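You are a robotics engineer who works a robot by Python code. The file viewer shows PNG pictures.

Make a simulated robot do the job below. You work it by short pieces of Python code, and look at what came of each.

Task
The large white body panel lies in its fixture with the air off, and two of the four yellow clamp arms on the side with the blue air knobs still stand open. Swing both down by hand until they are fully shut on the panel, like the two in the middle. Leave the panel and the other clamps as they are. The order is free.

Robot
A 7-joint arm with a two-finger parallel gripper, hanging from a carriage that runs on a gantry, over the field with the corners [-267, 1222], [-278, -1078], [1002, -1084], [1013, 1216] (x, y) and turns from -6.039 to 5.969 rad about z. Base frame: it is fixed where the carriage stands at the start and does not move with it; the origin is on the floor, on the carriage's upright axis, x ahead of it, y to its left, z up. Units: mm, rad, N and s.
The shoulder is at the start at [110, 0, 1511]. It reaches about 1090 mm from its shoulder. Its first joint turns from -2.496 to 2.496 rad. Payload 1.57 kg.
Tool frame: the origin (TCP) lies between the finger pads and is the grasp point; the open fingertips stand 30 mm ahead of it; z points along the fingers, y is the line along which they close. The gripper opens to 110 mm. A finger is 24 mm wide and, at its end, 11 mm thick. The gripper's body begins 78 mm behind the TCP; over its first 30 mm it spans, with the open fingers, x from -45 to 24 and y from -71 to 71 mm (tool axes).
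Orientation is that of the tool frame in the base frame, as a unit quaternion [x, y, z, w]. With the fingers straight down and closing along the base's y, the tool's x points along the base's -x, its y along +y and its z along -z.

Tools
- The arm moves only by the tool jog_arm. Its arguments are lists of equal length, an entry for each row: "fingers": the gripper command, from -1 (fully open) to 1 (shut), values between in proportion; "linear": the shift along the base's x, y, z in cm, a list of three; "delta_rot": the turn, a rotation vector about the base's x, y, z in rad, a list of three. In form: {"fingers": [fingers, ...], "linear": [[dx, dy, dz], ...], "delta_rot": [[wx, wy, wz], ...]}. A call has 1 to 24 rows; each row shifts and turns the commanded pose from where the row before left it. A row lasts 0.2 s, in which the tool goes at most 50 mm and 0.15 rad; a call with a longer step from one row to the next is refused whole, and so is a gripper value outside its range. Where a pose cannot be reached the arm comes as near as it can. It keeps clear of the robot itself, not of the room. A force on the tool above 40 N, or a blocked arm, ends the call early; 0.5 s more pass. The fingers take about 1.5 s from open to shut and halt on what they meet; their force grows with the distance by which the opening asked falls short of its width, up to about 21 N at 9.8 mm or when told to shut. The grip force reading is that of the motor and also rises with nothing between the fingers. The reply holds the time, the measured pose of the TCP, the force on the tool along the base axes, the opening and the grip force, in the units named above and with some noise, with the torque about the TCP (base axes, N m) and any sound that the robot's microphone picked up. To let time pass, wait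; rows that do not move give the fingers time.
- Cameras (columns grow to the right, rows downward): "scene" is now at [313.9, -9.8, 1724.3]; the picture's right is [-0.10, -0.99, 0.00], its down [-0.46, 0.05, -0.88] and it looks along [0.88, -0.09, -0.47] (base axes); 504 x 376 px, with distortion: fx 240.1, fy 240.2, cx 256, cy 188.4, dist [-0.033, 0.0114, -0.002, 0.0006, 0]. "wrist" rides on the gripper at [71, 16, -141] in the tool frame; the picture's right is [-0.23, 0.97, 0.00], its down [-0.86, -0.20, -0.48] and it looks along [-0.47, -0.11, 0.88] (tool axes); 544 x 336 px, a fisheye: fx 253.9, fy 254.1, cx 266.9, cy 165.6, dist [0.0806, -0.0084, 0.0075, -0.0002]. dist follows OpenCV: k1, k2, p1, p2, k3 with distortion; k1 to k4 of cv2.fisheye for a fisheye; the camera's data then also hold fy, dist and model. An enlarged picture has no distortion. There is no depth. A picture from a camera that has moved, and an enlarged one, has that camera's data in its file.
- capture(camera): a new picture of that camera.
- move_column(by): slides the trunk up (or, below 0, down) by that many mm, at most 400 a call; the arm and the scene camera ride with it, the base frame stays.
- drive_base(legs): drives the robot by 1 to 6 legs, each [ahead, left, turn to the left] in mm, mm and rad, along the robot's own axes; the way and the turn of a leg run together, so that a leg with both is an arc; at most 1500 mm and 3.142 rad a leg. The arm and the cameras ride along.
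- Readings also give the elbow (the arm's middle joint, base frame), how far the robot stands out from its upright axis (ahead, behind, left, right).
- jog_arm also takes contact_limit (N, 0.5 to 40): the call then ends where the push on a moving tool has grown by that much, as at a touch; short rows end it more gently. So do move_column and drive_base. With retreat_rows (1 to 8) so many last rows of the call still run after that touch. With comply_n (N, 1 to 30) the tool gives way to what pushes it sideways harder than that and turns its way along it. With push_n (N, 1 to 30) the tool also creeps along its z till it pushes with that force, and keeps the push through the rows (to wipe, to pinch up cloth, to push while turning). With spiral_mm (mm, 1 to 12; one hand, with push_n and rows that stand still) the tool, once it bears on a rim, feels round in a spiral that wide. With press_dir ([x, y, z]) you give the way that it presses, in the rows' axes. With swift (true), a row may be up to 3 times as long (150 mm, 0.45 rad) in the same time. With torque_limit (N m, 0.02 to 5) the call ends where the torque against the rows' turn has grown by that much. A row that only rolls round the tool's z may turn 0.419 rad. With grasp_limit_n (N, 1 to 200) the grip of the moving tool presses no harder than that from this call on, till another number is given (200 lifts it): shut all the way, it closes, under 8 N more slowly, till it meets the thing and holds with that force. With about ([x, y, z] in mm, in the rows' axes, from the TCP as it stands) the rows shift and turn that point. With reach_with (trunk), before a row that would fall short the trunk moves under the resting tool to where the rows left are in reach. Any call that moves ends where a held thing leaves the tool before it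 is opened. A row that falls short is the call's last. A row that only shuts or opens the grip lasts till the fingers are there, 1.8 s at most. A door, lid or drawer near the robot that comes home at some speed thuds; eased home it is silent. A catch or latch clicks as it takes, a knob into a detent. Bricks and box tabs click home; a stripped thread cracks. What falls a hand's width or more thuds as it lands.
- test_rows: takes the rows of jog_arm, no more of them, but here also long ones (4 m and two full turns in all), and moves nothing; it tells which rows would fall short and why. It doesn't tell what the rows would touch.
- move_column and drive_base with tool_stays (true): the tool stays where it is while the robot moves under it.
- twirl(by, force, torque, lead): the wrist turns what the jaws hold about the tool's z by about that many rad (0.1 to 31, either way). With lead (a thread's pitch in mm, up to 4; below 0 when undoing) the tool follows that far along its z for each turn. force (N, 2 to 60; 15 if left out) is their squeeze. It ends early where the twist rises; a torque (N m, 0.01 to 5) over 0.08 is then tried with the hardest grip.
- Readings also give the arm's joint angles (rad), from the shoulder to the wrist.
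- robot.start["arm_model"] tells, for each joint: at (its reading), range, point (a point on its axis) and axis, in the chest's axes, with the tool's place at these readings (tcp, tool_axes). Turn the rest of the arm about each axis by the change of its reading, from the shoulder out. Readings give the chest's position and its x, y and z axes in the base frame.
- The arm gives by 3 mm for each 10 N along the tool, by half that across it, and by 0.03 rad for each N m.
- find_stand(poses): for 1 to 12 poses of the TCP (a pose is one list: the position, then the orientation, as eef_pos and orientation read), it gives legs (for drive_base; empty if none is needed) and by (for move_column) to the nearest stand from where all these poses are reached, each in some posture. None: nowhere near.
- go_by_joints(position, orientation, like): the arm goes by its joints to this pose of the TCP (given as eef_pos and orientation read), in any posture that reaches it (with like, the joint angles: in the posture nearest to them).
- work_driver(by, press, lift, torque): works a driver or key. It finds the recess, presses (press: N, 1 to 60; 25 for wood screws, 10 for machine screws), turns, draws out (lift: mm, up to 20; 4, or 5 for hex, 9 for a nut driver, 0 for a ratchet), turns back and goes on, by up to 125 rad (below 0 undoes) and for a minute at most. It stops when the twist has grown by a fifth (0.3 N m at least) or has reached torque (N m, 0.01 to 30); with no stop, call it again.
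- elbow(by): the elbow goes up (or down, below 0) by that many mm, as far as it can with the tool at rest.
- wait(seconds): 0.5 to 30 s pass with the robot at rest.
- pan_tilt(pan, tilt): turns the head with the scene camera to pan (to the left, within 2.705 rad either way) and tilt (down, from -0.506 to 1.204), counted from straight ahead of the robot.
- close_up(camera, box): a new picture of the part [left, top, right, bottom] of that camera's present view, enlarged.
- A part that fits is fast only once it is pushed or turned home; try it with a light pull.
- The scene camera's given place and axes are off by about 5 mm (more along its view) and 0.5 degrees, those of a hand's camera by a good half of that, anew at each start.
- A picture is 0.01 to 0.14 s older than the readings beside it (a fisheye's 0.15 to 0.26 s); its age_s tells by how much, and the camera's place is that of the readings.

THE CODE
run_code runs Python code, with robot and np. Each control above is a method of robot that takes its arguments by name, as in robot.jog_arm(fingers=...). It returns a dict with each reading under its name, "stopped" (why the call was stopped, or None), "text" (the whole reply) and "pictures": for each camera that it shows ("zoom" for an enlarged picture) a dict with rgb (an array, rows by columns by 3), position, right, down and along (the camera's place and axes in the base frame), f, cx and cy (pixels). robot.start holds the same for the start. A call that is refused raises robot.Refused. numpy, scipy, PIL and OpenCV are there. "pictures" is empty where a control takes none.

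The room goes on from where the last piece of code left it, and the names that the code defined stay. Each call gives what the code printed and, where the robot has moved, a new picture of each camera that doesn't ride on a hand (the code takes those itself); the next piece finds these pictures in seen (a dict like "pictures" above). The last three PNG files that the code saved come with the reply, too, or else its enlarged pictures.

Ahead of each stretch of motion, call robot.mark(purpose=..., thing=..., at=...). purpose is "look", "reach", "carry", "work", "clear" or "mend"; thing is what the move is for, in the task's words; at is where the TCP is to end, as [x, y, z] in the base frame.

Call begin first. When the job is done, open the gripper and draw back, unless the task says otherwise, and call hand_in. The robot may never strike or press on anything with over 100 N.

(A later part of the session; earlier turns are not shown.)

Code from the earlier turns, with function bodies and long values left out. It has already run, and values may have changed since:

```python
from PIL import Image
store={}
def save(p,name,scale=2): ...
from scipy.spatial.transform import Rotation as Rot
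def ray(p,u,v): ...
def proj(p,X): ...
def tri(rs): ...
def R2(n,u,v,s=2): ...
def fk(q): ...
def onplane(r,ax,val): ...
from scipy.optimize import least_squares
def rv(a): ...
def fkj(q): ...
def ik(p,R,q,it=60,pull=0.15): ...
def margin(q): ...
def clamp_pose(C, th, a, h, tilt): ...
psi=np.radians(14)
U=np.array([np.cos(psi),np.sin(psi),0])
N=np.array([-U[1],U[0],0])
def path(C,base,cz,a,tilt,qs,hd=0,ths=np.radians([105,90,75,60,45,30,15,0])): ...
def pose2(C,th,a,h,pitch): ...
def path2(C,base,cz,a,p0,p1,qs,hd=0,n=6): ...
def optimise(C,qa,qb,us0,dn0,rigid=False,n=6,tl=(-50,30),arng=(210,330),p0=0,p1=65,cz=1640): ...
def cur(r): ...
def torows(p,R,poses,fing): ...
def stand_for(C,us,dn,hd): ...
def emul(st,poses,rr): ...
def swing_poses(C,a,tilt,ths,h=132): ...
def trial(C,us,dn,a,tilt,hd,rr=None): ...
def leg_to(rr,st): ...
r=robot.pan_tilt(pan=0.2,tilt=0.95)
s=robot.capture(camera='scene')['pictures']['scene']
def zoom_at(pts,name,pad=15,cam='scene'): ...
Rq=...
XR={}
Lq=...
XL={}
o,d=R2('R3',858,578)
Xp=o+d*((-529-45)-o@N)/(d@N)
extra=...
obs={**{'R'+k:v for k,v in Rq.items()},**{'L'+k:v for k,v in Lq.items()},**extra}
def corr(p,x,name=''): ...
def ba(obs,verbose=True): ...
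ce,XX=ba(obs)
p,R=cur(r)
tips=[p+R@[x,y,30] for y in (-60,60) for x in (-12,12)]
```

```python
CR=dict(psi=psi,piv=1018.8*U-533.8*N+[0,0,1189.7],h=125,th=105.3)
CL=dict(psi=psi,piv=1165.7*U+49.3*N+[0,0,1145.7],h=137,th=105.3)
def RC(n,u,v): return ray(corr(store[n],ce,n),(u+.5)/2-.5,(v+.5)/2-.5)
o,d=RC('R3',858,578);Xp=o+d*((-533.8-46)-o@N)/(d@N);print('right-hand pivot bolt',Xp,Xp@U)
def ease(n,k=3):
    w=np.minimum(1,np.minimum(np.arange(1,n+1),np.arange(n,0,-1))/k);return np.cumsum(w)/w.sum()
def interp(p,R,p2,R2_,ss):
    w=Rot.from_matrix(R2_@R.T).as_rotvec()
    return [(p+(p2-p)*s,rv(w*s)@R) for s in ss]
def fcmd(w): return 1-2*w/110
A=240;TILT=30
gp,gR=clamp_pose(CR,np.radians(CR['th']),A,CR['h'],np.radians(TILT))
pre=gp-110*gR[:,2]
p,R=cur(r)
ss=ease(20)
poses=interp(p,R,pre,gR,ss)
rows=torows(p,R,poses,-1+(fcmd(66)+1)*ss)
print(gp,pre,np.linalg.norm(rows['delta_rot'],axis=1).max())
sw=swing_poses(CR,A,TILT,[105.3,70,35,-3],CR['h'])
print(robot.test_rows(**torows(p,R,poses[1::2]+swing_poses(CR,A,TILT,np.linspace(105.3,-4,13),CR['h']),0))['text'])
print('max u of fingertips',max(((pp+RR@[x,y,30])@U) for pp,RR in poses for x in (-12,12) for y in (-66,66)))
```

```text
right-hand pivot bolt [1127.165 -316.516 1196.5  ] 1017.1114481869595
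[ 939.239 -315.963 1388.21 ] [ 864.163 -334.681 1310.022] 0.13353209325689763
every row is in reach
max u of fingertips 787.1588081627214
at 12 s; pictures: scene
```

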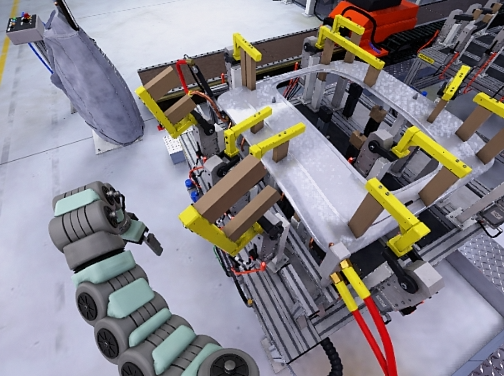

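```python
robot.mark(purpose='reach',thing='right open yellow clamp arm',at=gp.round().tolist())
r=robot.jog_arm(**rows);print(r['text'])
w=robot.capture(camera='wrist')['pictures']['wrist'];
def bar_pts(C,th,al,hs,ns):
    u=np.array([np.cos(C['psi']),np.sin(C['psi']),0]);n=np.array([-u[1],u[0],0]);z=np.array([0,0,1.]);th=np.radians(th)
    ea=np.cos(th)*u+np.sin(th)*z;eh=-np.sin(th)*u+np.cos(th)*z
    return np.array([C['piv']+a*ea+h*eh+k*n for a in al for h in hs for k in ns])
from PIL import ImageDraw
def overlay(p,pts,name,scale=2):
    store[name]=p
    im=Image.fromarray(np.asarray(p['rgb']).astype('uint8'));im=im.resize((im.width*scale,im.height*scale),Image.LANCZOS)
    d=ImageDraw.Draw(im)
    for u,v in (proj(p,pts)+.5)*scale-.5: d.ellipse([u-2,v-2,u+2,v+2],fill=(255,0,0))
    im.save(name+'.png')
overlay(w,np.vstack([bar_pts(CR,105.3,[100,150,200,240,300,366],[139],[-14.5,14.5])]+[XX['Rb%d'%i] for i in (1,2,3,4)]),'w1')
print(proj(w,[XX['Rb%d'%i] for i in (1,2,3,4)])*2+.5)
```

```text
time: 16.6
eef_pos: [863.5, -335.0, 1310.9]
orientation: [-0.047, 0.379, 0.113, 0.917]
wrist_force: [0.4, 0.1, 0.4]
torque: [0.0, -0.06, 0.0]
width: 71.1
grip_force: 0.0
joint angles: [-1.285, 0.045, 0.044, 0.26, -2.182, -0.686, 1.648]
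elbow: [740.3, -585.8, 1155.5]
joints allow a turn about the tool's z of: [1.222, -4.887]
trunk travel left (down, up): [-566.0, 29.0]
robot x, y, heading: [741.9, -808.7, 0.887]
stands out: [500.0, 140.0, 367.0, 100.0]
chest position: [739.9, -811.0, 1626.7]
chest axes: [[0.6287, 0.7776, 0.0], [-0.7776, 0.6287, 0.0001], [0.0, 0.0, 1.0]]
head pan, tilt: [0.199, 0.951]
[[570.847 356.452]
 [563.93  335.882]
 [519.428 175.115]
 [498.981 119.206]]
at 17 s; pictures: scene, w1.png
```

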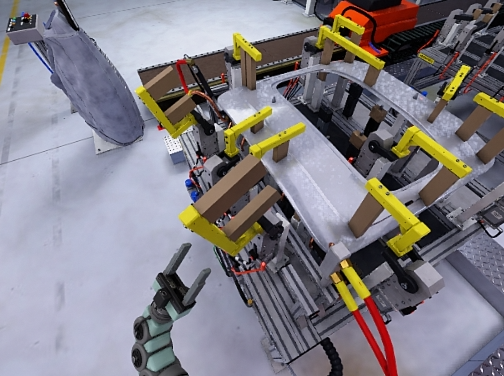

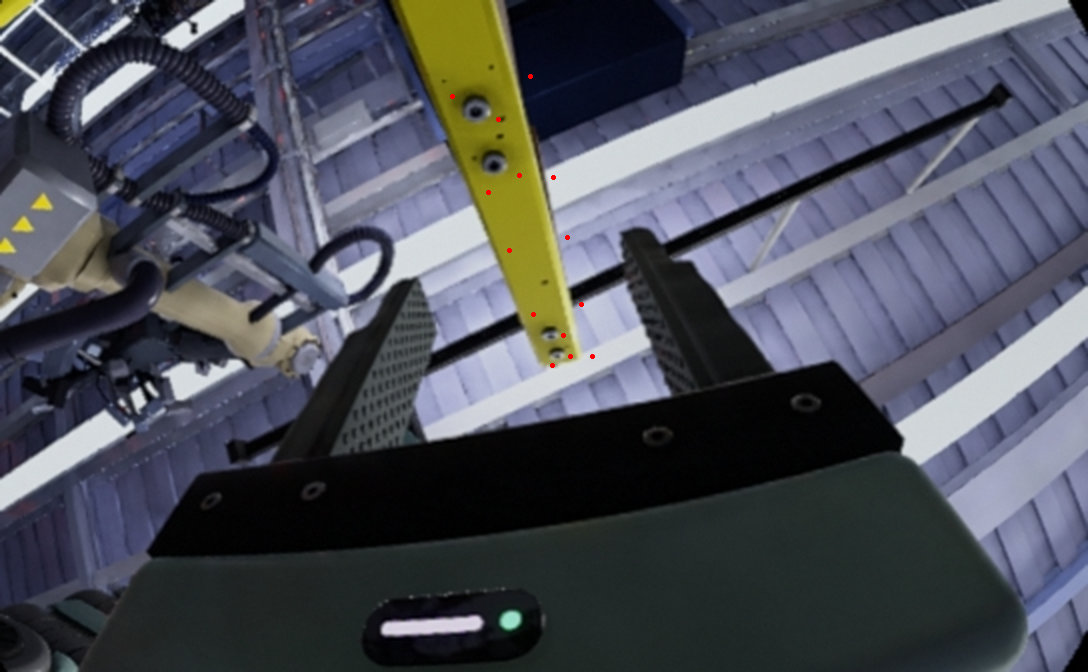

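```python
r=robot.wait(seconds=0.5);print(r['width'],r['eef_pos'],r['orientation'])
p,R=cur(r);wd=r['width']
tips=np.array([p+R@[x,s*(wd/2+k),30] for s in (-1,1) for k in (0,11) for x in (-12,12)])
z=robot.close_up(camera='wrist',box=[170,30,370,200])['pictures']['zoom']
overlay(z,np.vstack([tips]+[XX['Rb%d'%i] for i in (1,2,3,4)]),'w1z')
print(z['position'],R.T@(z['position']-p))
zoom_at(np.vstack([tips,p-60*R[:,2],XX['Rb1']]),'F4',pad=10)
zc=corr(store['F4'],ce);keep=store['F4']
overlay(zc,np.vstack([tips,bar_pts(CR,105.3,[100,240,366],[110,139],[-14.5,14.5])]),'F4');store['F4']=keep
```

```text
66.4 [862.9, -334.2, 1310.2] [-0.047, 0.379, 0.113, 0.917]
[ 813.1 -330.9 1159.7] [  72.614   15.384 -140.113]
at 17 s; pictures: scene, w1z.png, F4.png
```

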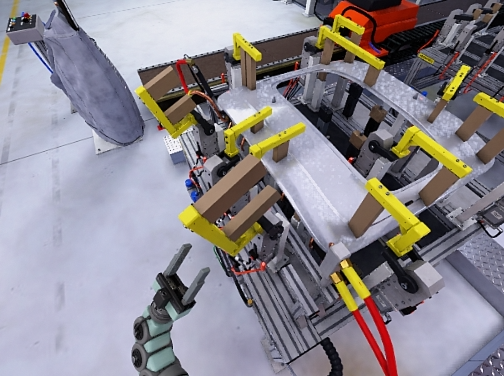

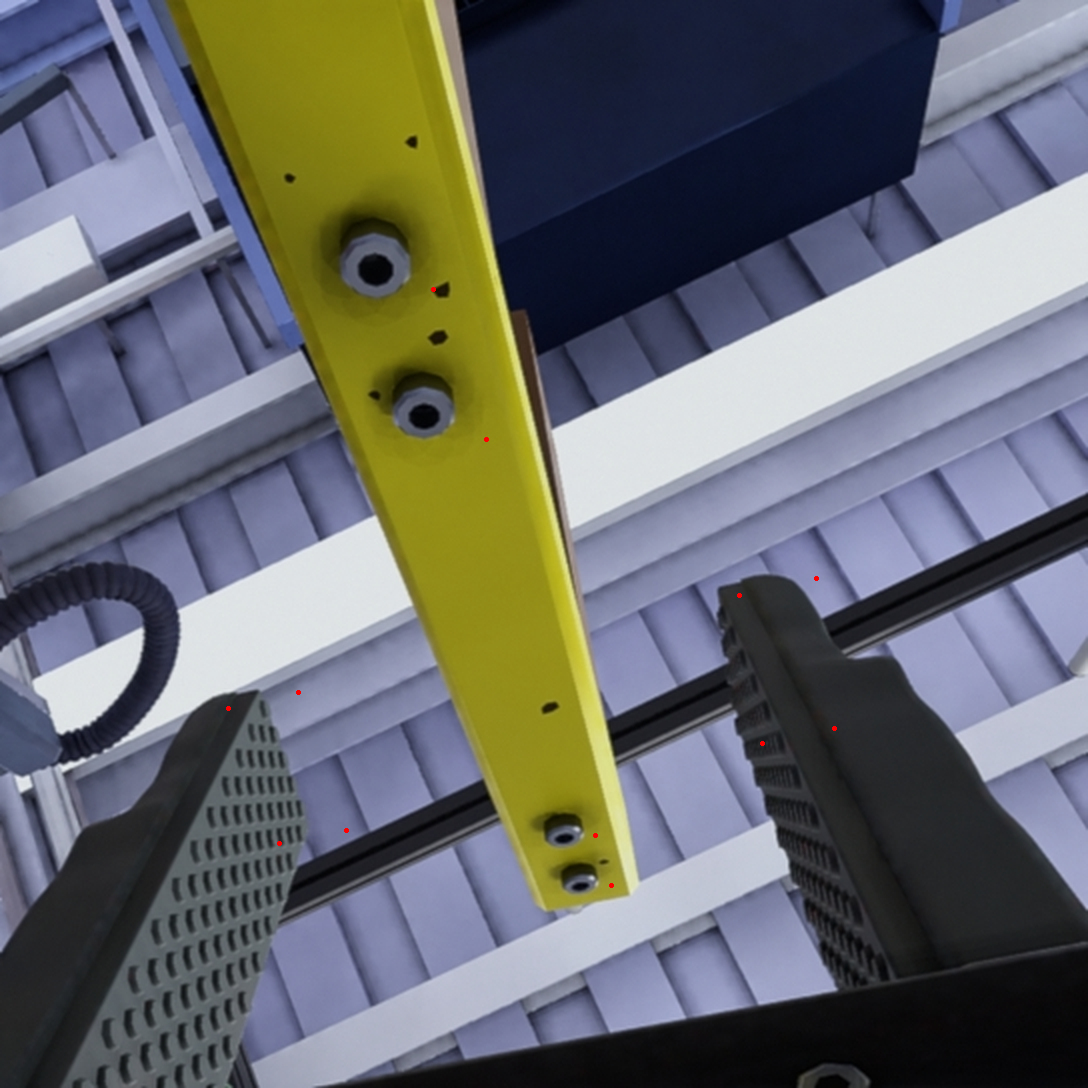

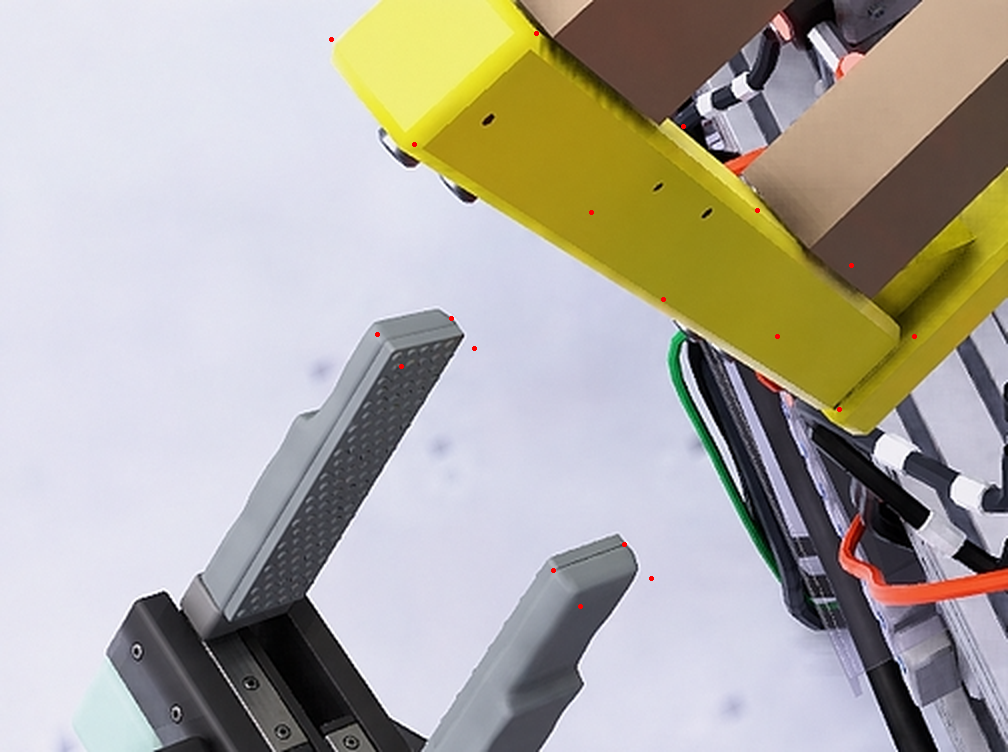

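```python
CR['piv']=CR['piv']-3.5*N+[0,0,-2]
gp,gR=clamp_pose(CR,np.radians(CR['th']),A,CR['h'],np.radians(TILT))
p,R=cur(r)
ss=ease(6,2)
poses=interp(p,R,gp,gR,ss)+[(gp,gR)]
rows=torows(p,R,poses,[fcmd(66)]*6+[1])
robot.mark(purpose='reach',thing='right open yellow clamp arm',at=gp.round().tolist())
r=robot.jog_arm(**rows);print(r['text'])
w=robot.capture(camera='wrist')['pictures']['wrist'];save(w,'w2')
zoom_at(bar_pts(CR,105.3,[60,366],[-50,230],[-40,40]),'G1',pad=10)
```

```text
time: 20.0
eef_pos: [941.4, -318.3, 1385.1]
orientation: [-0.048, 0.376, 0.115, 0.918]
wrist_force: [0.0, 2.3, -0.4]
torque: [0.3, -0.12, 0.09]
width: 29.9
grip_force: 20.8
joint angles: [-1.105, 0.01, 0.112, 0.36, -2.135, -0.579, 1.532]
elbow: [800.7, -578.1, 1171.3]
joints allow a turn about the tool's z of: [1.571, -4.712]
trunk travel left (down, up): [-566.0, 29.0]
robot x, y, heading: [741.9, -808.7, 0.887]
stands out: [548.0, 140.0, 315.0, 102.0]
chest position: [739.9, -811.0, 1627.2]
chest axes: [[0.6287, 0.7776, 0.0001], [-0.7776, 0.6287, 0.0001], [0.0, -0.0001, 1.0]]
head pan, tilt: [0.199, 0.951]
at 20 s; pictures: scene, w2.png, G1.png
```

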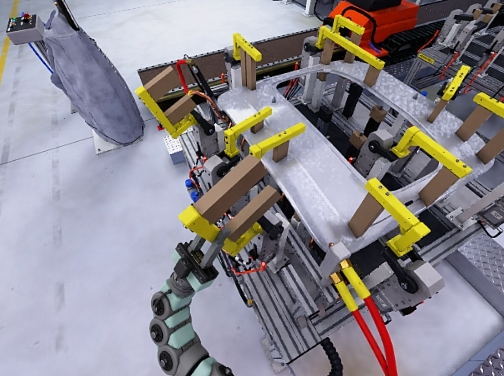

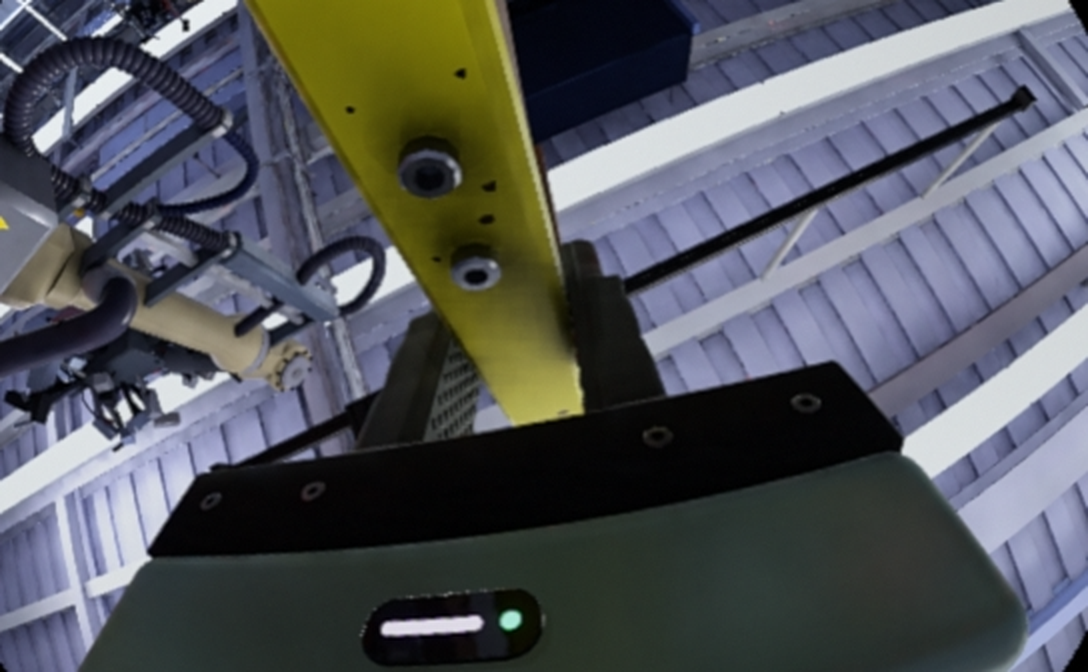

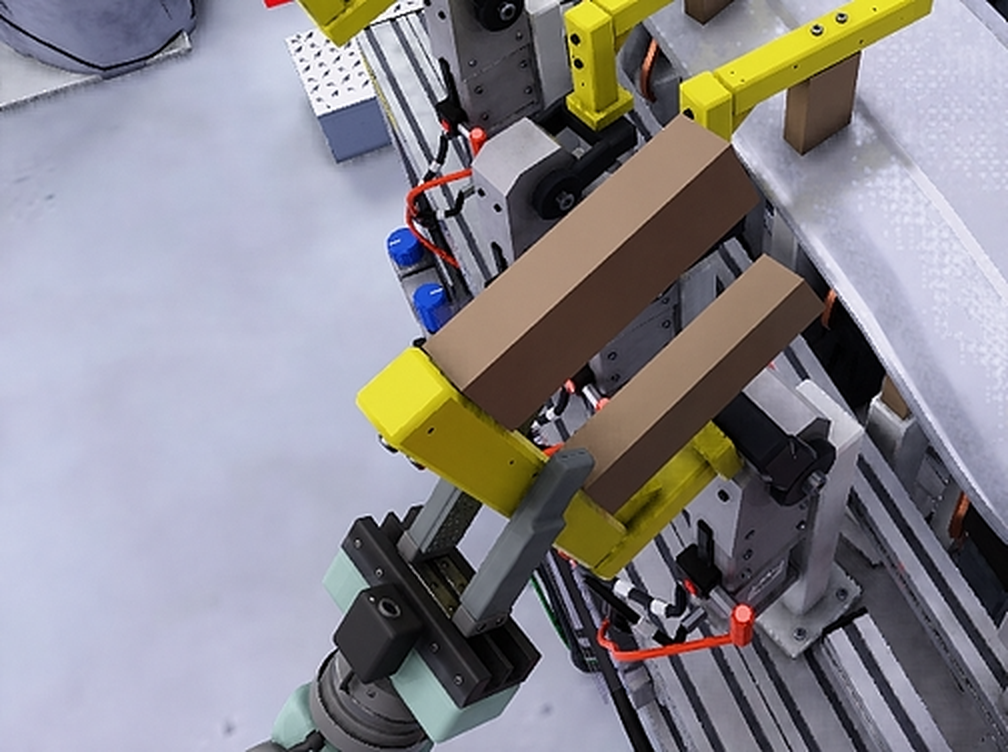

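```python
def arc(C,p,R,degs):
    n=np.array([-np.sin(C['psi']),np.cos(C['psi']),0])
    return [(C['piv']+rv(n*np.radians(d))@(p-C['piv']),rv(n*np.radians(d))@R) for d in degs]
def rep(C,r):
    p,R=cur(r);d=p-C['piv'];du,dz=d@U,d[2];rr=np.hypot(du,dz)
    er=(du*U+[0,0,dz])/rr;et=np.cross(N,er);F=np.array(r['wrist_force']);T=np.array(r['torque'])
    th=np.degrees(np.arctan2(dz,du)-np.arctan2(C['h'],C['a']))
    print('t',r['time'],'theta %.1f r %.1f n %.1f'%(th,rr,d@N),'F tan %.1f rad %.1f n %.1f'%(F@et,F@er,F@N),'T tan %.2f rad %.2f n %.2f'%(T@et,T@er,T@N),'w',r['width'],'stop',r['stopped'],'q',r['joint angles'],'elb',r['elbow'])
    for l in r['text'].split('\n'):
        if any(k in l for k in ('sound','click','heard','short','thud')): print('  ',l)
CR['a']=A
rep(CR,r)
pe,Re=arc(CR,gp,gR,[105.3])[0]
robot.mark(purpose='work',thing='right open yellow clamp arm',at=pe.round().tolist())
poses=arc(CR,gp,gR,25*ease(8,2))
r=robot.jog_arm(**torows(gp,gR,poses,1));print(r['text']);rep(CR,r)
cp,cR=poses[-1]
w=robot.capture(camera='wrist')['pictures']['wrist'];save(w,'w3')
```

```text
t 20.0 theta 105.2 r 268.7 n 0.7 F tan 0.1 rad -0.7 n 2.2 T tan 0.25 rad -0.11 n -0.19 w 29.9 stop None q [-1.105, 0.01, 0.112, 0.36, -2.135, -0.579, 1.532] elb [800.7, -578.1, 1171.3]
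time: 22.1
eef_pos: [1031.5, -294.4, 1440.6]
orientation: [-0.071, 0.567, 0.102, 0.814]
wrist_force: [-14.6, -3.1, -11.6]
torque: [-0.03, 0.19, 0.34]
width: 29.9
grip_force: 20.9
joint angles: [-0.803, 0.038, -0.072, 0.504, -1.948, -0.408, 1.093]
elbow: [756.0, -540.8, 1227.7]
joints allow a turn about the tool's z of: [1.92, -4.538]
trunk travel left (down, up): [-566.0, 29.0]
robot x, y, heading: [742.0, -808.6, 0.887]
stands out: [625.0, 141.0, 298.0, 107.0]
chest position: [738.0, -811.9, 1628.6]
chest axes: [[0.6288, 0.7776, -0.0017], [-0.7776, 0.6288, 0.0008], [0.0017, 0.0008, 1.0]]
head pan, tilt: [0.199, 0.951]
t 22.1 theta 81.9 r 268.2 n 2.1 F tan -17.9 rad -6.0 n 0.5 T tan 0.13 rad 0.32 n 0.19 w 29.9 stop None q [-0.803, 0.038, -0.072, 0.504, -1.948, -0.408, 1.093] elb [756.0, -540.8, 1227.7]
at 22 s; pictures: scene, w3.png
```

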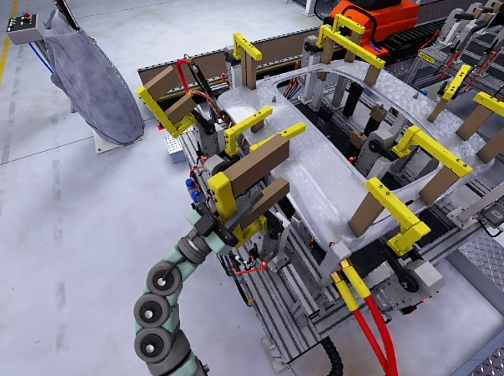

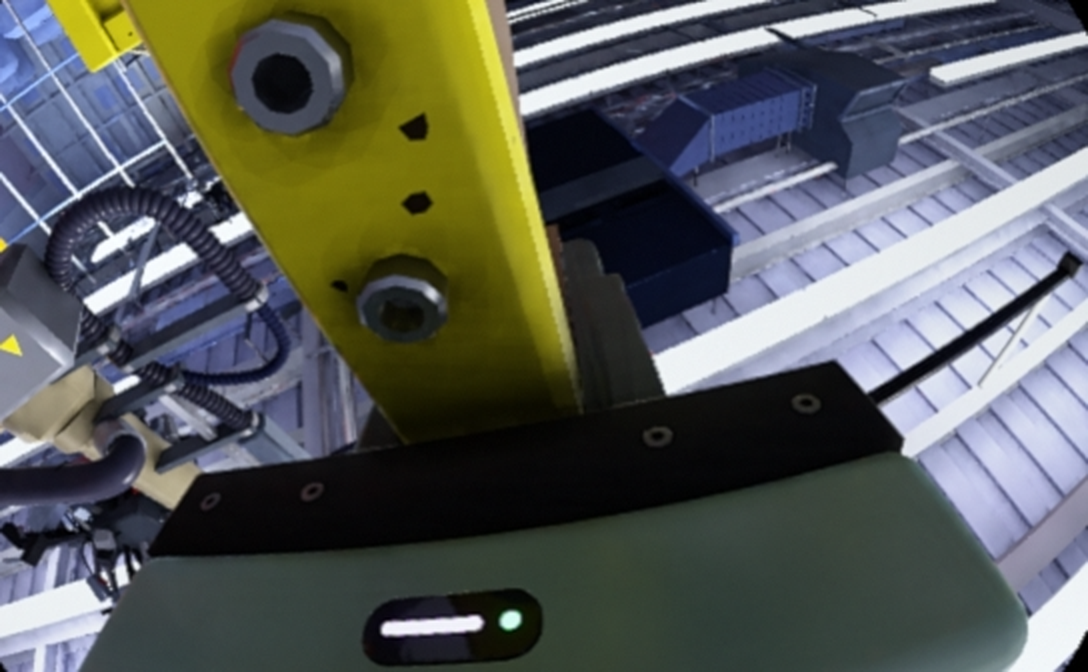

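```python
zoom_at(bar_pts(CR,92,[60,366],[-50,260],[-40,40]),'G2',pad=10)
p,R=cur(r)
def ah(C,X,th):
    d=X-C['piv'];th=np.radians(th);du,dz=d@U,d[2]
    return np.array([np.cos(th)*du+np.sin(th)*dz,-np.sin(th)*du+np.cos(th)*dz,d@N])
sh=-3.5*N+[0,0,-2]
b3=ah(CR,XX['Rb3']+sh,105.3);b4=ah(CR,XX['Rb4']+sh,105.3);print(b3,b4)
for th in (100,96,94,92,90,88,86):
    pts=np.vstack([bar_pts(CR,th,[b[0]],[b[1]],[0]) for b in (b3,b4)])
    print(th,(proj(store['w3'],pts)*2+.5).ravel(),'tcp',ah(CR,p,th),'cam',ah(CR,store['w3']['position'],th),'palm +x edge',ah(CR,p+R@[24,0,-78],th))
```

```text
[188.706 145.922   1.172] [160.869 144.855  -0.254]
100 [353.265 365.056 150.018 -76.052] tcp [264.541  43.892   2.103] cam [169.627 170.747  15.64 ] palm +x edge [227.004 116.355   1.788]
96 [427.11  343.8   299.461  60.342] tcp [260.835  62.238   2.103] cam [157.303 182.163  15.64 ] palm +x edge [218.335 131.906   1.788]
94 [448.089 333.838 344.832  99.009] tcp [258.504  71.303   2.103] cam [150.85  187.542  15.64 ] palm +x edge [213.598 139.446   1.788]
92 [463.467 324.151 378.26  125.739] tcp [255.858  80.281   2.103] cam [144.213 192.692  15.64 ] palm +x edge [208.601 146.815   1.788]
90 [475.046 314.662 403.401 144.195] tcp [252.9    89.162   2.103] cam [137.4   197.608  15.64 ] palm +x edge [203.351 154.006   1.788]
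88 [483.937 305.32  422.69  156.813] tcp [249.634  97.934   2.103] cam [130.42  202.283  15.64 ] palm +x edge [197.852 161.009   1.788]
86 [490.858 296.087 437.751 165.215] tcp [246.064 106.586   2.103] cam [123.281 206.711  15.64 ] palm +x edge [192.112 167.816   1.788]
at 22 s; pictures: G2.png
```

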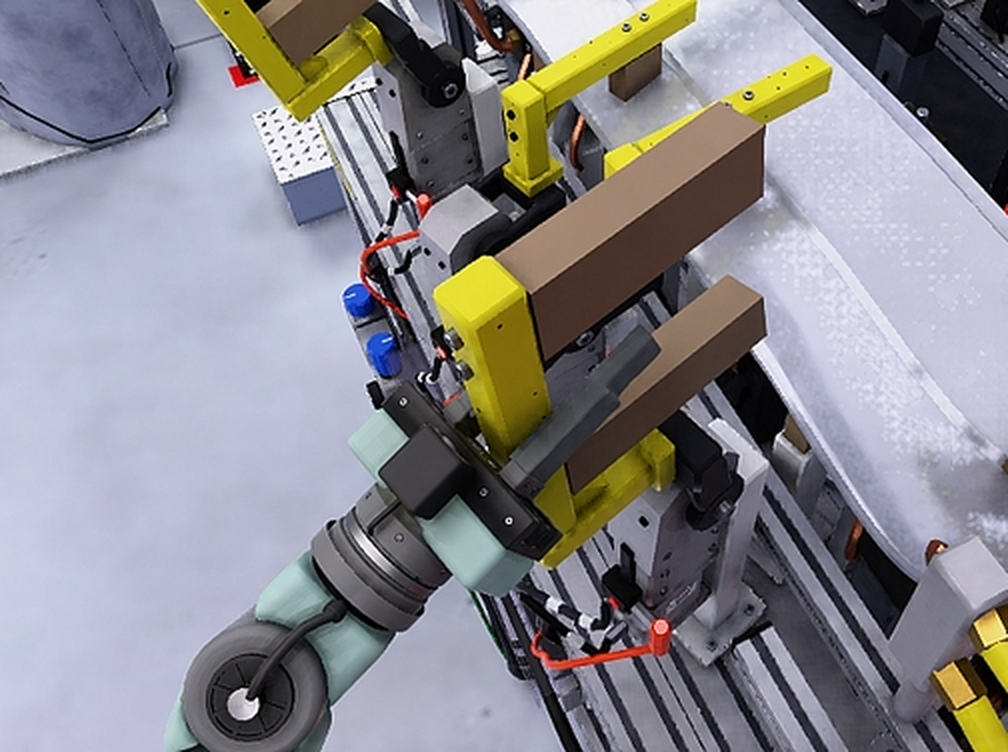

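```python
print(ah(CR,p,94.5),ah(CR,p+R@[24,0,-78],94.5),np.degrees(np.arctan2(R[2,2],R[:,2]@U)))
def palm_pose(C,th,a,tilt,hb):
    pp,RR=clamp_pose(C,np.radians(th),a,hb,np.radians(tilt))
    return pp-RR@[24,0,-78],RR
for a1,t1 in ((214,16),(214,22),(200,22),(230,22),(250,22)):
    ths=np.linspace(90,-4,16);s=np.linspace(0.05,1,16)
    poses=[palm_pose(CR,th,214+(a1-214)*k,16+(t1-16)*k,138) for th,k in zip(ths,s)]
    print(a1,t1,robot.test_rows(**torows(cp,cR,poses,1))['text'][:400])
```

```text
[259.116  69.045   2.103] [214.807 137.576   1.788] 20.28172915904462
214 16 would fall short: row 16 (row 16: the arm can't take that pose from this posture; short by 16.0 mm and 0.052 rad; no clear posture reaches the last pose from here; it does with the tool turned by [0.244, 0.07, 0.052] rad about the base axes; with reach_with the robot looks for a place from which the rows are in reach)
214 22 every row is in reach
200 22 every row is in reach
230 22 would fall short: row 16 (row 16: the arm can't take that pose from this posture; short by 13.0 mm and 0.035 rad; no clear posture reaches the last pose from here; it does with the tool turned by [0.244, 0.052, 0.087] rad about the base axes; with reach_with the robot looks for a place from which the rows are in reach)
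250 22 would fall short: row 16 (row 16: the arm can't take that pose from this posture; short by 31.0 mm and 0.087 rad; no clear posture reaches the last pose from here; it does with the tool turned by [0.209, -0.14, 0.052] rad about the base axes; with reach_with the robot looks for a place from which the rows are in reach)
at 22 s; pictures: scene
```

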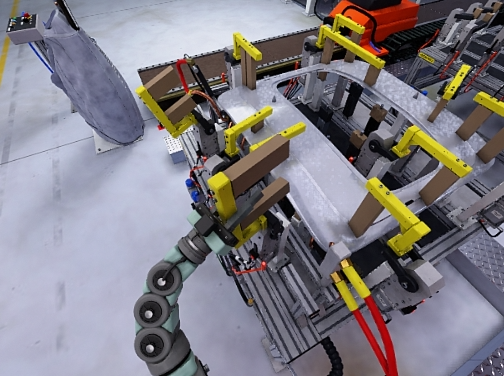

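```python
def tiltR(th): return 16+(22-16)*np.clip((93-th)/80,0,1)
def rep2(C,r,th):
    p,R=cur(r);e=p+R@[24,0,-78];d=e-C['piv'];du,dz=d@U,d[2];rr=np.hypot(du,dz)
    hb=C['h']+13;a=np.sqrt(rr**2-hb**2);thm=np.degrees(np.arctan2(dz,du)-np.arctan2(hb,a))
    er=(du*U+[0,0,dz])/rr;et=np.cross(N,er);F=np.array(r['wrist_force']);T=np.array(r['torque'])
    M=(np.cross(p-C['piv'],F)/1000+T)@N
    print('t',r['time'],'cmd %.1f theta %.1f a %.1f n %.1f'%(th,thm,a,(p-C['piv'])@N),'F tan %.1f rad %.1f n %.1f'%(F@et,F@er,F@N),'hinge M %.2f'%M,'T',R.T@T,'w',r['width'],'stop',r['stopped'],'q',r['joint angles'],'elb',r['elbow'])
rep2(CR,r,93)
print(cp,palm_pose(CR,93,214,16,138)[0])
ths=93-48*ease(13,2)
poses=[palm_pose(CR,th,214,tiltR(th),138) for th in ths]
robot.mark(purpose='work',thing='right open yellow clamp arm',at=palm_pose(CR,0,214,22,138)[0].round().tolist())
r=robot.jog_arm(**torows(cp,cR,poses,1));print(r['text']);rep2(CR,r,ths[-1])
cp,cR=poses[-1]
w=robot.capture(camera='wrist')['pictures']['wrist'];save(w,'w4')
zoom_at(bar_pts(CR,45,[60,366],[-50,330],[-40,40]),'G3',pad=10)
```

```text
t 22.1 cmd 93.0 theta 94.4 a 214.5 n 2.1 F tan -18.9 rad -0.2 n 0.5 hinge M -4.61 T [-0.313  0.192  0.135] w 29.9 stop None q [-0.803, 0.038, -0.072, 0.504, -1.948, -0.408, 1.093] elb [756.0, -540.8, 1227.7]
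[1038.205 -294.895 1445.33 ] [1037.916 -294.967 1442.271]
time: 23.3
eef_pos: [1067.8, -286.6, 1449.1]
orientation: [-0.081, 0.642, 0.095, 0.757]
wrist_force: [1.3, 1.7, 0.1]
torque: [-0.05, 0.29, -0.01]
width: 29.9
grip_force: 21.0
joint angles: [-0.696, 0.068, -0.201, 0.534, -1.88, -0.36, 0.848]
elbow: [732.2, -506.2, 1269.5]
joints allow a turn about the tool's z of: [2.094, -4.363]
trunk travel left (down, up): [-567.0, 28.0]
robot x, y, heading: [742.2, -808.1, 0.894]
stands out: [655.0, 140.0, 302.0, 107.0]
chest position: [740.4, -809.7, 1629.6]
chest axes: [[0.6297, 0.7768, 0.0002], [-0.7768, 0.6297, 0.0], [-0.0002, -0.0002, 1.0]]
head pan, tilt: [0.199, 0.951]
stops so far: 1, the hardest at 42 N
stopped in row 5: the force on the tool passed its limit at 42 N (the readings are from after the stop); the commanded pose is now the measured one
t 23.3 cmd 45.0 theta 86.7 a 217.3 n 0.9 F tan 1.5 rad -0.7 n 1.3 hinge M 0.74 T [0.013 0.293 0.021] w 29.9 stop stopped in row 5: the force on the tool passed its limit at 42 N (the readings are from after the stop); the commanded pose is now the measured one q [-0.696, 0.068, -0.201, 0.534, -1.88, -0.36, 0.848] elb [732.2, -506.2, 1269.5]
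at 23 s; hardest force stop 42 N; pictures: scene, w4.png, G3.png
```

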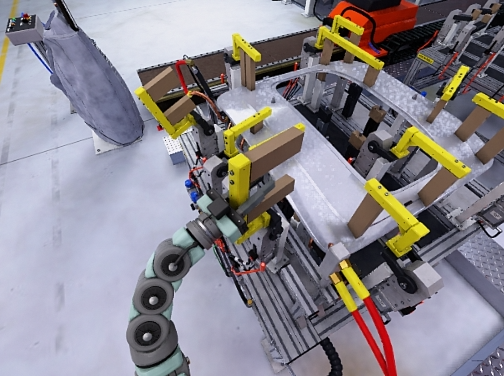

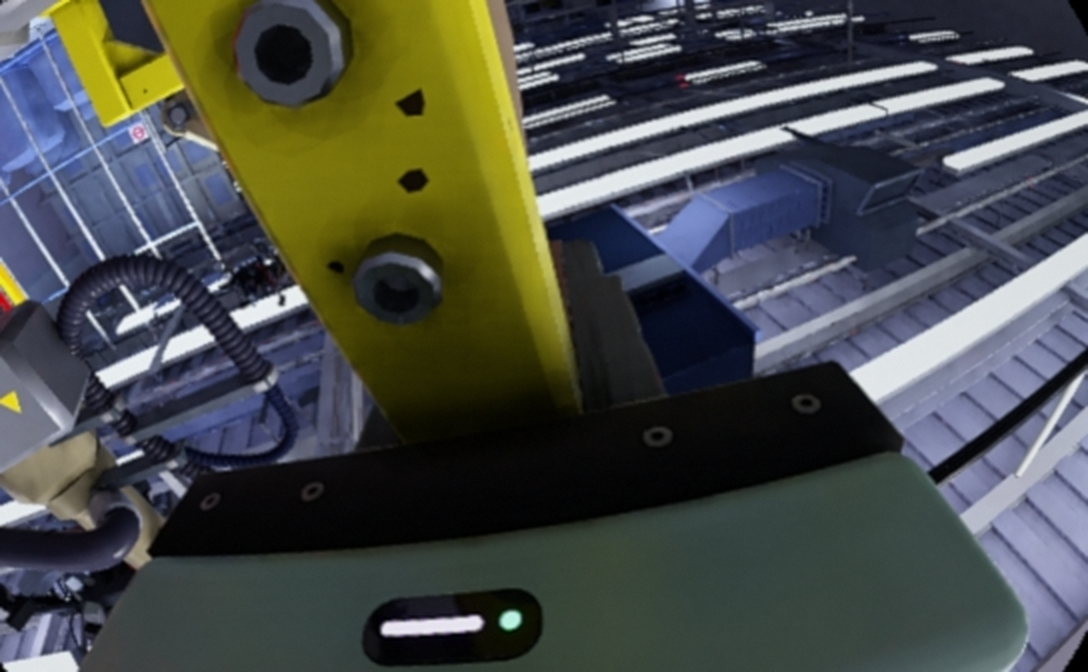

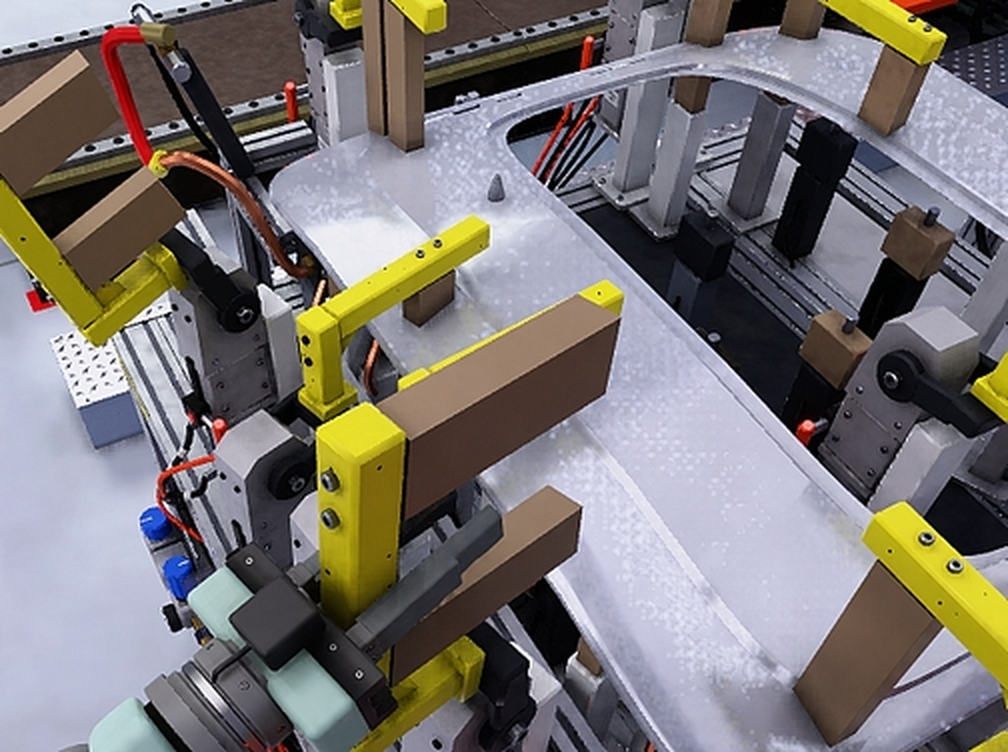

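```python
cp,cR=cur(r)
ths=np.linspace(86.7,86.7-31,25)[1:]
poses=[palm_pose(CR,th,217,tiltR(th),138) for th in ths]
print(cp,palm_pose(CR,86.7,217,tiltR(86.7),138)[0],Rot.from_matrix(palm_pose(CR,86.7,217,tiltR(86.7),138)[1]@cR.T).as_rotvec())
robot.mark(purpose='work',thing='right open yellow clamp arm',at=palm_pose(CR,0,214,22,138)[0].round().tolist())
r=robot.jog_arm(**torows(cp,cR,poses,1));print(r['text']);rep2(CR,r,ths[-1])
cp,cR=poses[-1] if not r['stopped'] else cur(r)
w=robot.capture(camera='wrist')['pictures']['wrist'];save(w,'w5')
```

```text
[1067.8 -286.6 1449.1] [1065.348 -288.127 1453.427] [ 0.017 -0.064 -0.006]
time: 28.5
eef_pos: [1196.8, -253.1, 1444.7]
orientation: [-0.1, 0.797, 0.074, 0.591]
wrist_force: [-12.9, -3.4, 1.5]
torque: [-0.33, 1.01, -0.14]
width: 29.9
grip_force: 21.0
joint angles: [-0.216, 0.182, -0.464, 0.508, -1.616, -0.367, 0.272]
elbow: [792.3, -404.3, 1397.2]
joints allow a turn about the tool's z of: [2.618, -3.316]
trunk travel left (down, up): [-567.0, 28.0]
robot x, y, heading: [741.7, -808.2, 0.894]
stands out: [763.0, 140.0, 285.0, 100.0]
chest position: [739.2, -810.2, 1628.5]
chest axes: [[0.6288, 0.7775, -0.0009], [-0.7775, 0.6288, 0.0007], [0.0011, 0.0002, 1.0]]
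head pan, tilt: [0.199, 0.951]
stops so far: 1, the hardest at 42 N
t 28.5 cmd 55.7 theta 57.6 a 216.4 n 2.2 F tan -13.3 rad 1.5 n -0.2 hinge M -2.49 T [ 0.154  1.06  -0.027] w 29.9 stop None q [-0.216, 0.182, -0.464, 0.508, -1.616, -0.367, 0.272] elb [792.3, -404.3, 1397.2]
at 28 s; pictures: scene, w5.png
```

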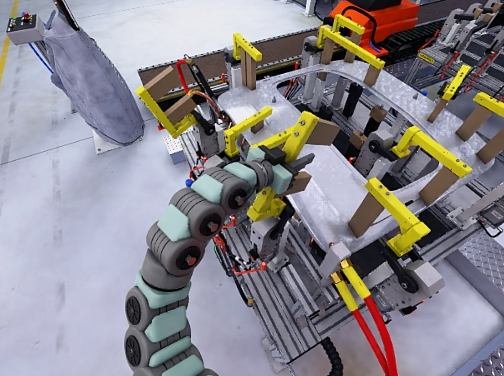

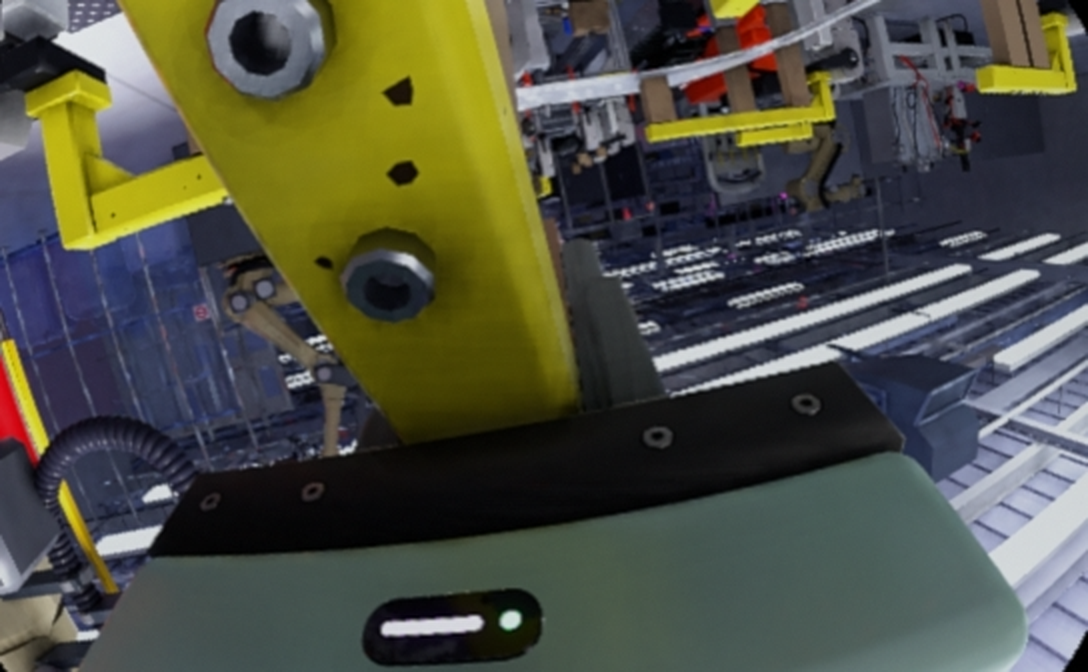

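```python
ths=np.linspace(55.7,20,25)[1:]
poses=[palm_pose(CR,th,217-3*(55.7-th)/35.7,tiltR(th),138) for th in ths]
r=robot.jog_arm(**torows(cp,cR,poses,1));print(r['text']);rep2(CR,r,ths[-1])
cp,cR=poses[-1] if not r['stopped'] else cur(r)
w=robot.capture(camera='wrist')['pictures']['wrist'];save(w,'w6')
zoom_at(bar_pts(CR,15,[0,400],[-80,260],[-100,60]),'G4',pad=10)
```

```text
time: 33.8
eef_pos: [1329.7, -218.1, 1349.0]
orientation: [-0.116, 0.931, 0.043, 0.344]
wrist_force: [-7.2, -0.2, 4.1]
torque: [-0.5, 0.83, 0.23]
width: 29.9
grip_force: 20.8
joint angles: [0.442, 0.321, -0.469, 0.3, -1.018, -0.548, 0.442]
elbow: [1015.3, -397.6, 1457.6]
joints allow a turn about the tool's z of: [2.443, -3.491]
trunk travel left (down, up): [-567.0, 28.0]
robot x, y, heading: [741.7, -808.2, 0.894]
stands out: [870.0, 140.0, 118.0, 128.0]
chest position: [739.4, -810.2, 1629.3]
chest axes: [[0.6287, 0.7777, -0.0003], [-0.7777, 0.6287, 0.0005], [0.0006, -0.0001, 1.0]]
head pan, tilt: [0.199, 0.951]
stops so far: 1, the hardest at 42 N
t 33.8 cmd 20.0 theta 20.9 a 213.0 n 4.0 F tan -8.1 rad -0.8 n 1.5 hinge M -1.10 T [ 0.064  0.927 -0.357] w 29.9 stop None q [0.442, 0.321, -0.469, 0.3, -1.018, -0.548, 0.442] elb [1015.3, -397.6, 1457.6]
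at 34 s; pictures: scene, w6.png, G4.png
```

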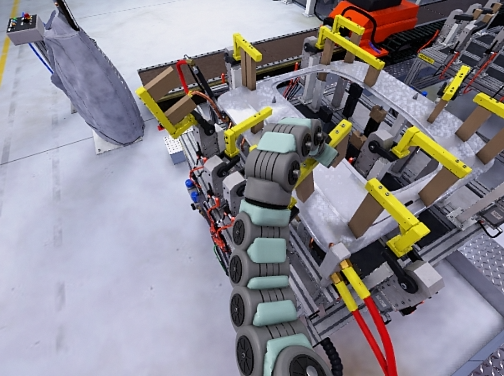

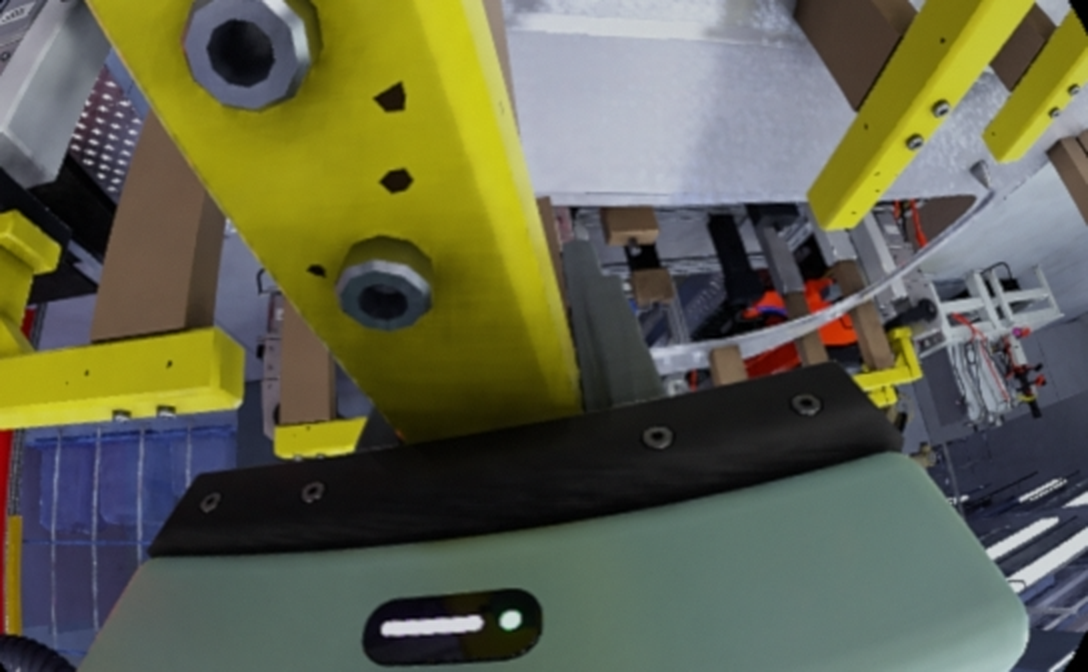

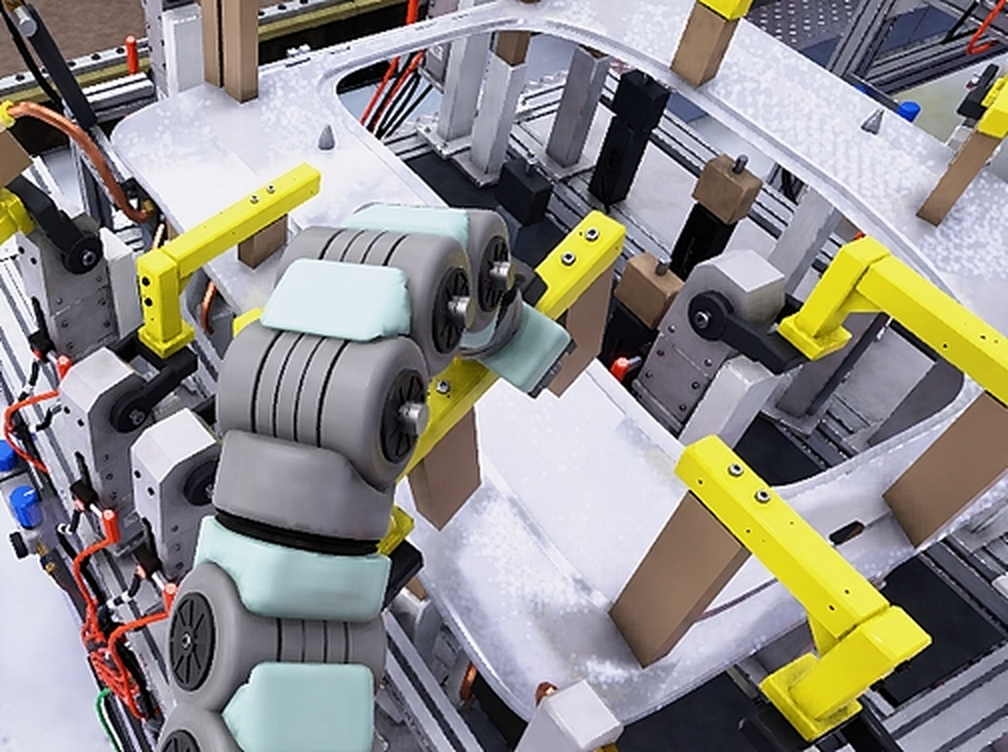

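```python
ths=np.r_[np.linspace(20,4,14)[1:],np.linspace(4,-3,12)[1:]]
poses=[]
for th in ths:
    pp,RR=palm_pose(CR,th,214,tiltR(th),138);poses.append((pp+N*2.0*min(1,(20-th)/10),RR))
r=robot.jog_arm(contact_limit=24,**torows(cp,cR,poses,1));print(r['text']);rep2(CR,r,ths[-1])
cp,cR=poses[-1] if not r['stopped'] else cur(r)
w=robot.capture(camera='wrist')['pictures']['wrist'];save(w,'w7')
zoom_at(bar_pts(CR,0,[0,400],[-80,160],[-60,40]),'G5',pad=10)
```

```text
time: 39.1
eef_pos: [1371.4, -208.5, 1265.8]
orientation: [-0.123, 0.974, 0.024, 0.191]
wrist_force: [-2.2, -2.1, -1.6]
torque: [-0.41, -0.47, -0.08]
width: 29.9
grip_force: 21.5
joint angles: [0.459, 0.48, -0.274, 0.079, -0.319, -0.492, 0.698]
elbow: [1141.0, -405.3, 1518.2]
joints allow a turn about the tool's z of: [2.443, -3.665]
trunk travel left (down, up): [-568.0, 27.0]
robot x, y, heading: [741.8, -808.1, 0.894]
stands out: [899.0, 140.0, 108.0, 153.0]
chest position: [739.6, -810.5, 1629.2]
chest axes: [[0.6288, 0.7776, -0.0006], [-0.7776, 0.6288, -0.0001], [0.0003, 0.0005, 1.0]]
head pan, tilt: [0.199, 0.951]
stops so far: 1, the hardest at 42 N
stopped in row 22: the force on the tool changed by as much as was asked; the commanded pose now lies on the row's line, as far along as the tool got
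t 39.1 cmd -3.0 theta 0.9 a 211.9 n 3.2 F tan -0.1 rad -3.1 n -1.5 hinge M -0.14 T [ 0.506 -0.353 -0.12 ] w 29.9 stop stopped in row 22: the force on the tool changed by as much as was asked; the commanded pose now lies on the row's line, as far along as the tool got q [0.459, 0.48, -0.274, 0.079, -0.319, -0.492, 0.698] elb [1141.0, -405.3, 1518.2]
at 39 s; pictures: scene, w7.png, G5.png
```

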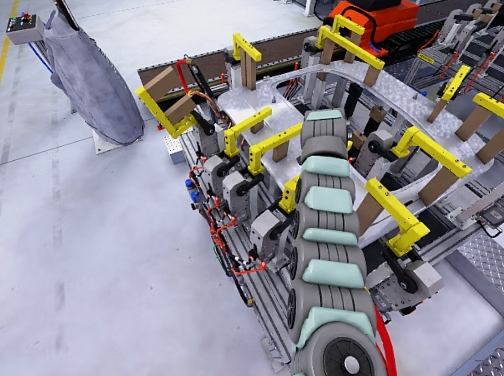

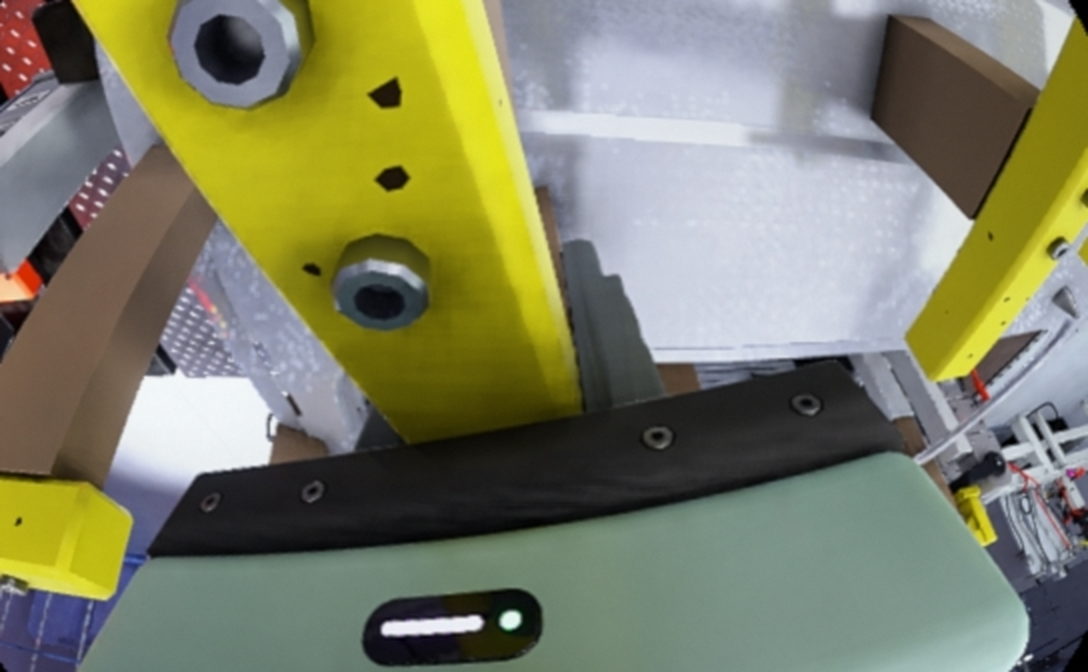

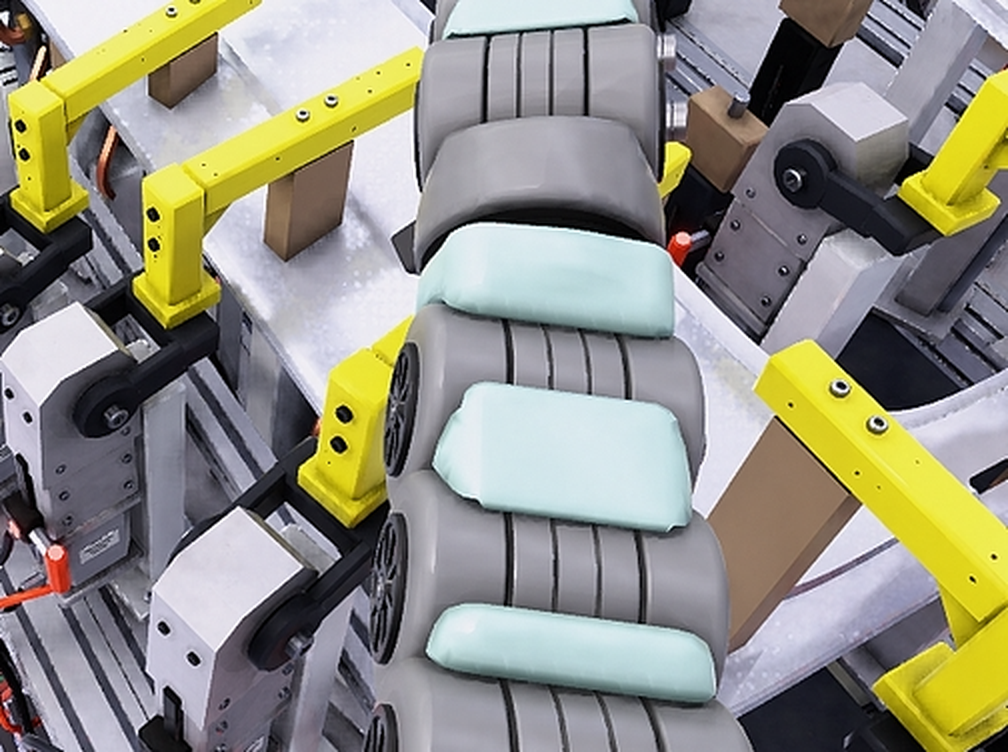

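```python
a=robot.close_up(camera='scene',box=[205,225,275,280]);save(a['pictures']['zoom'],'LED1')
a=robot.close_up(camera='scene',box=[180,150,250,225]);save(a['pictures']['zoom'],'LED2')
z=store['G5'];overlay(corr(z,ce),np.vstack([bar_pts(CR,0,[366.6],[110,139],[-14.5+3.5,14.5+3.5])+[0,0,2]]),'G5o');
print(proj(corr(z,ce),bar_pts(CR,0,[366.6],[110,139],[-14.5+3.5,14.5+3.5])+[0,0,2])*2+.5)
```

```text
[[688.152 185.568]
 [650.79  161.792]
 [703.282 152.093]
 [664.587 128.15 ]]
at 39 s; pictures: LED1.png, LED2.png, G5o.png
```

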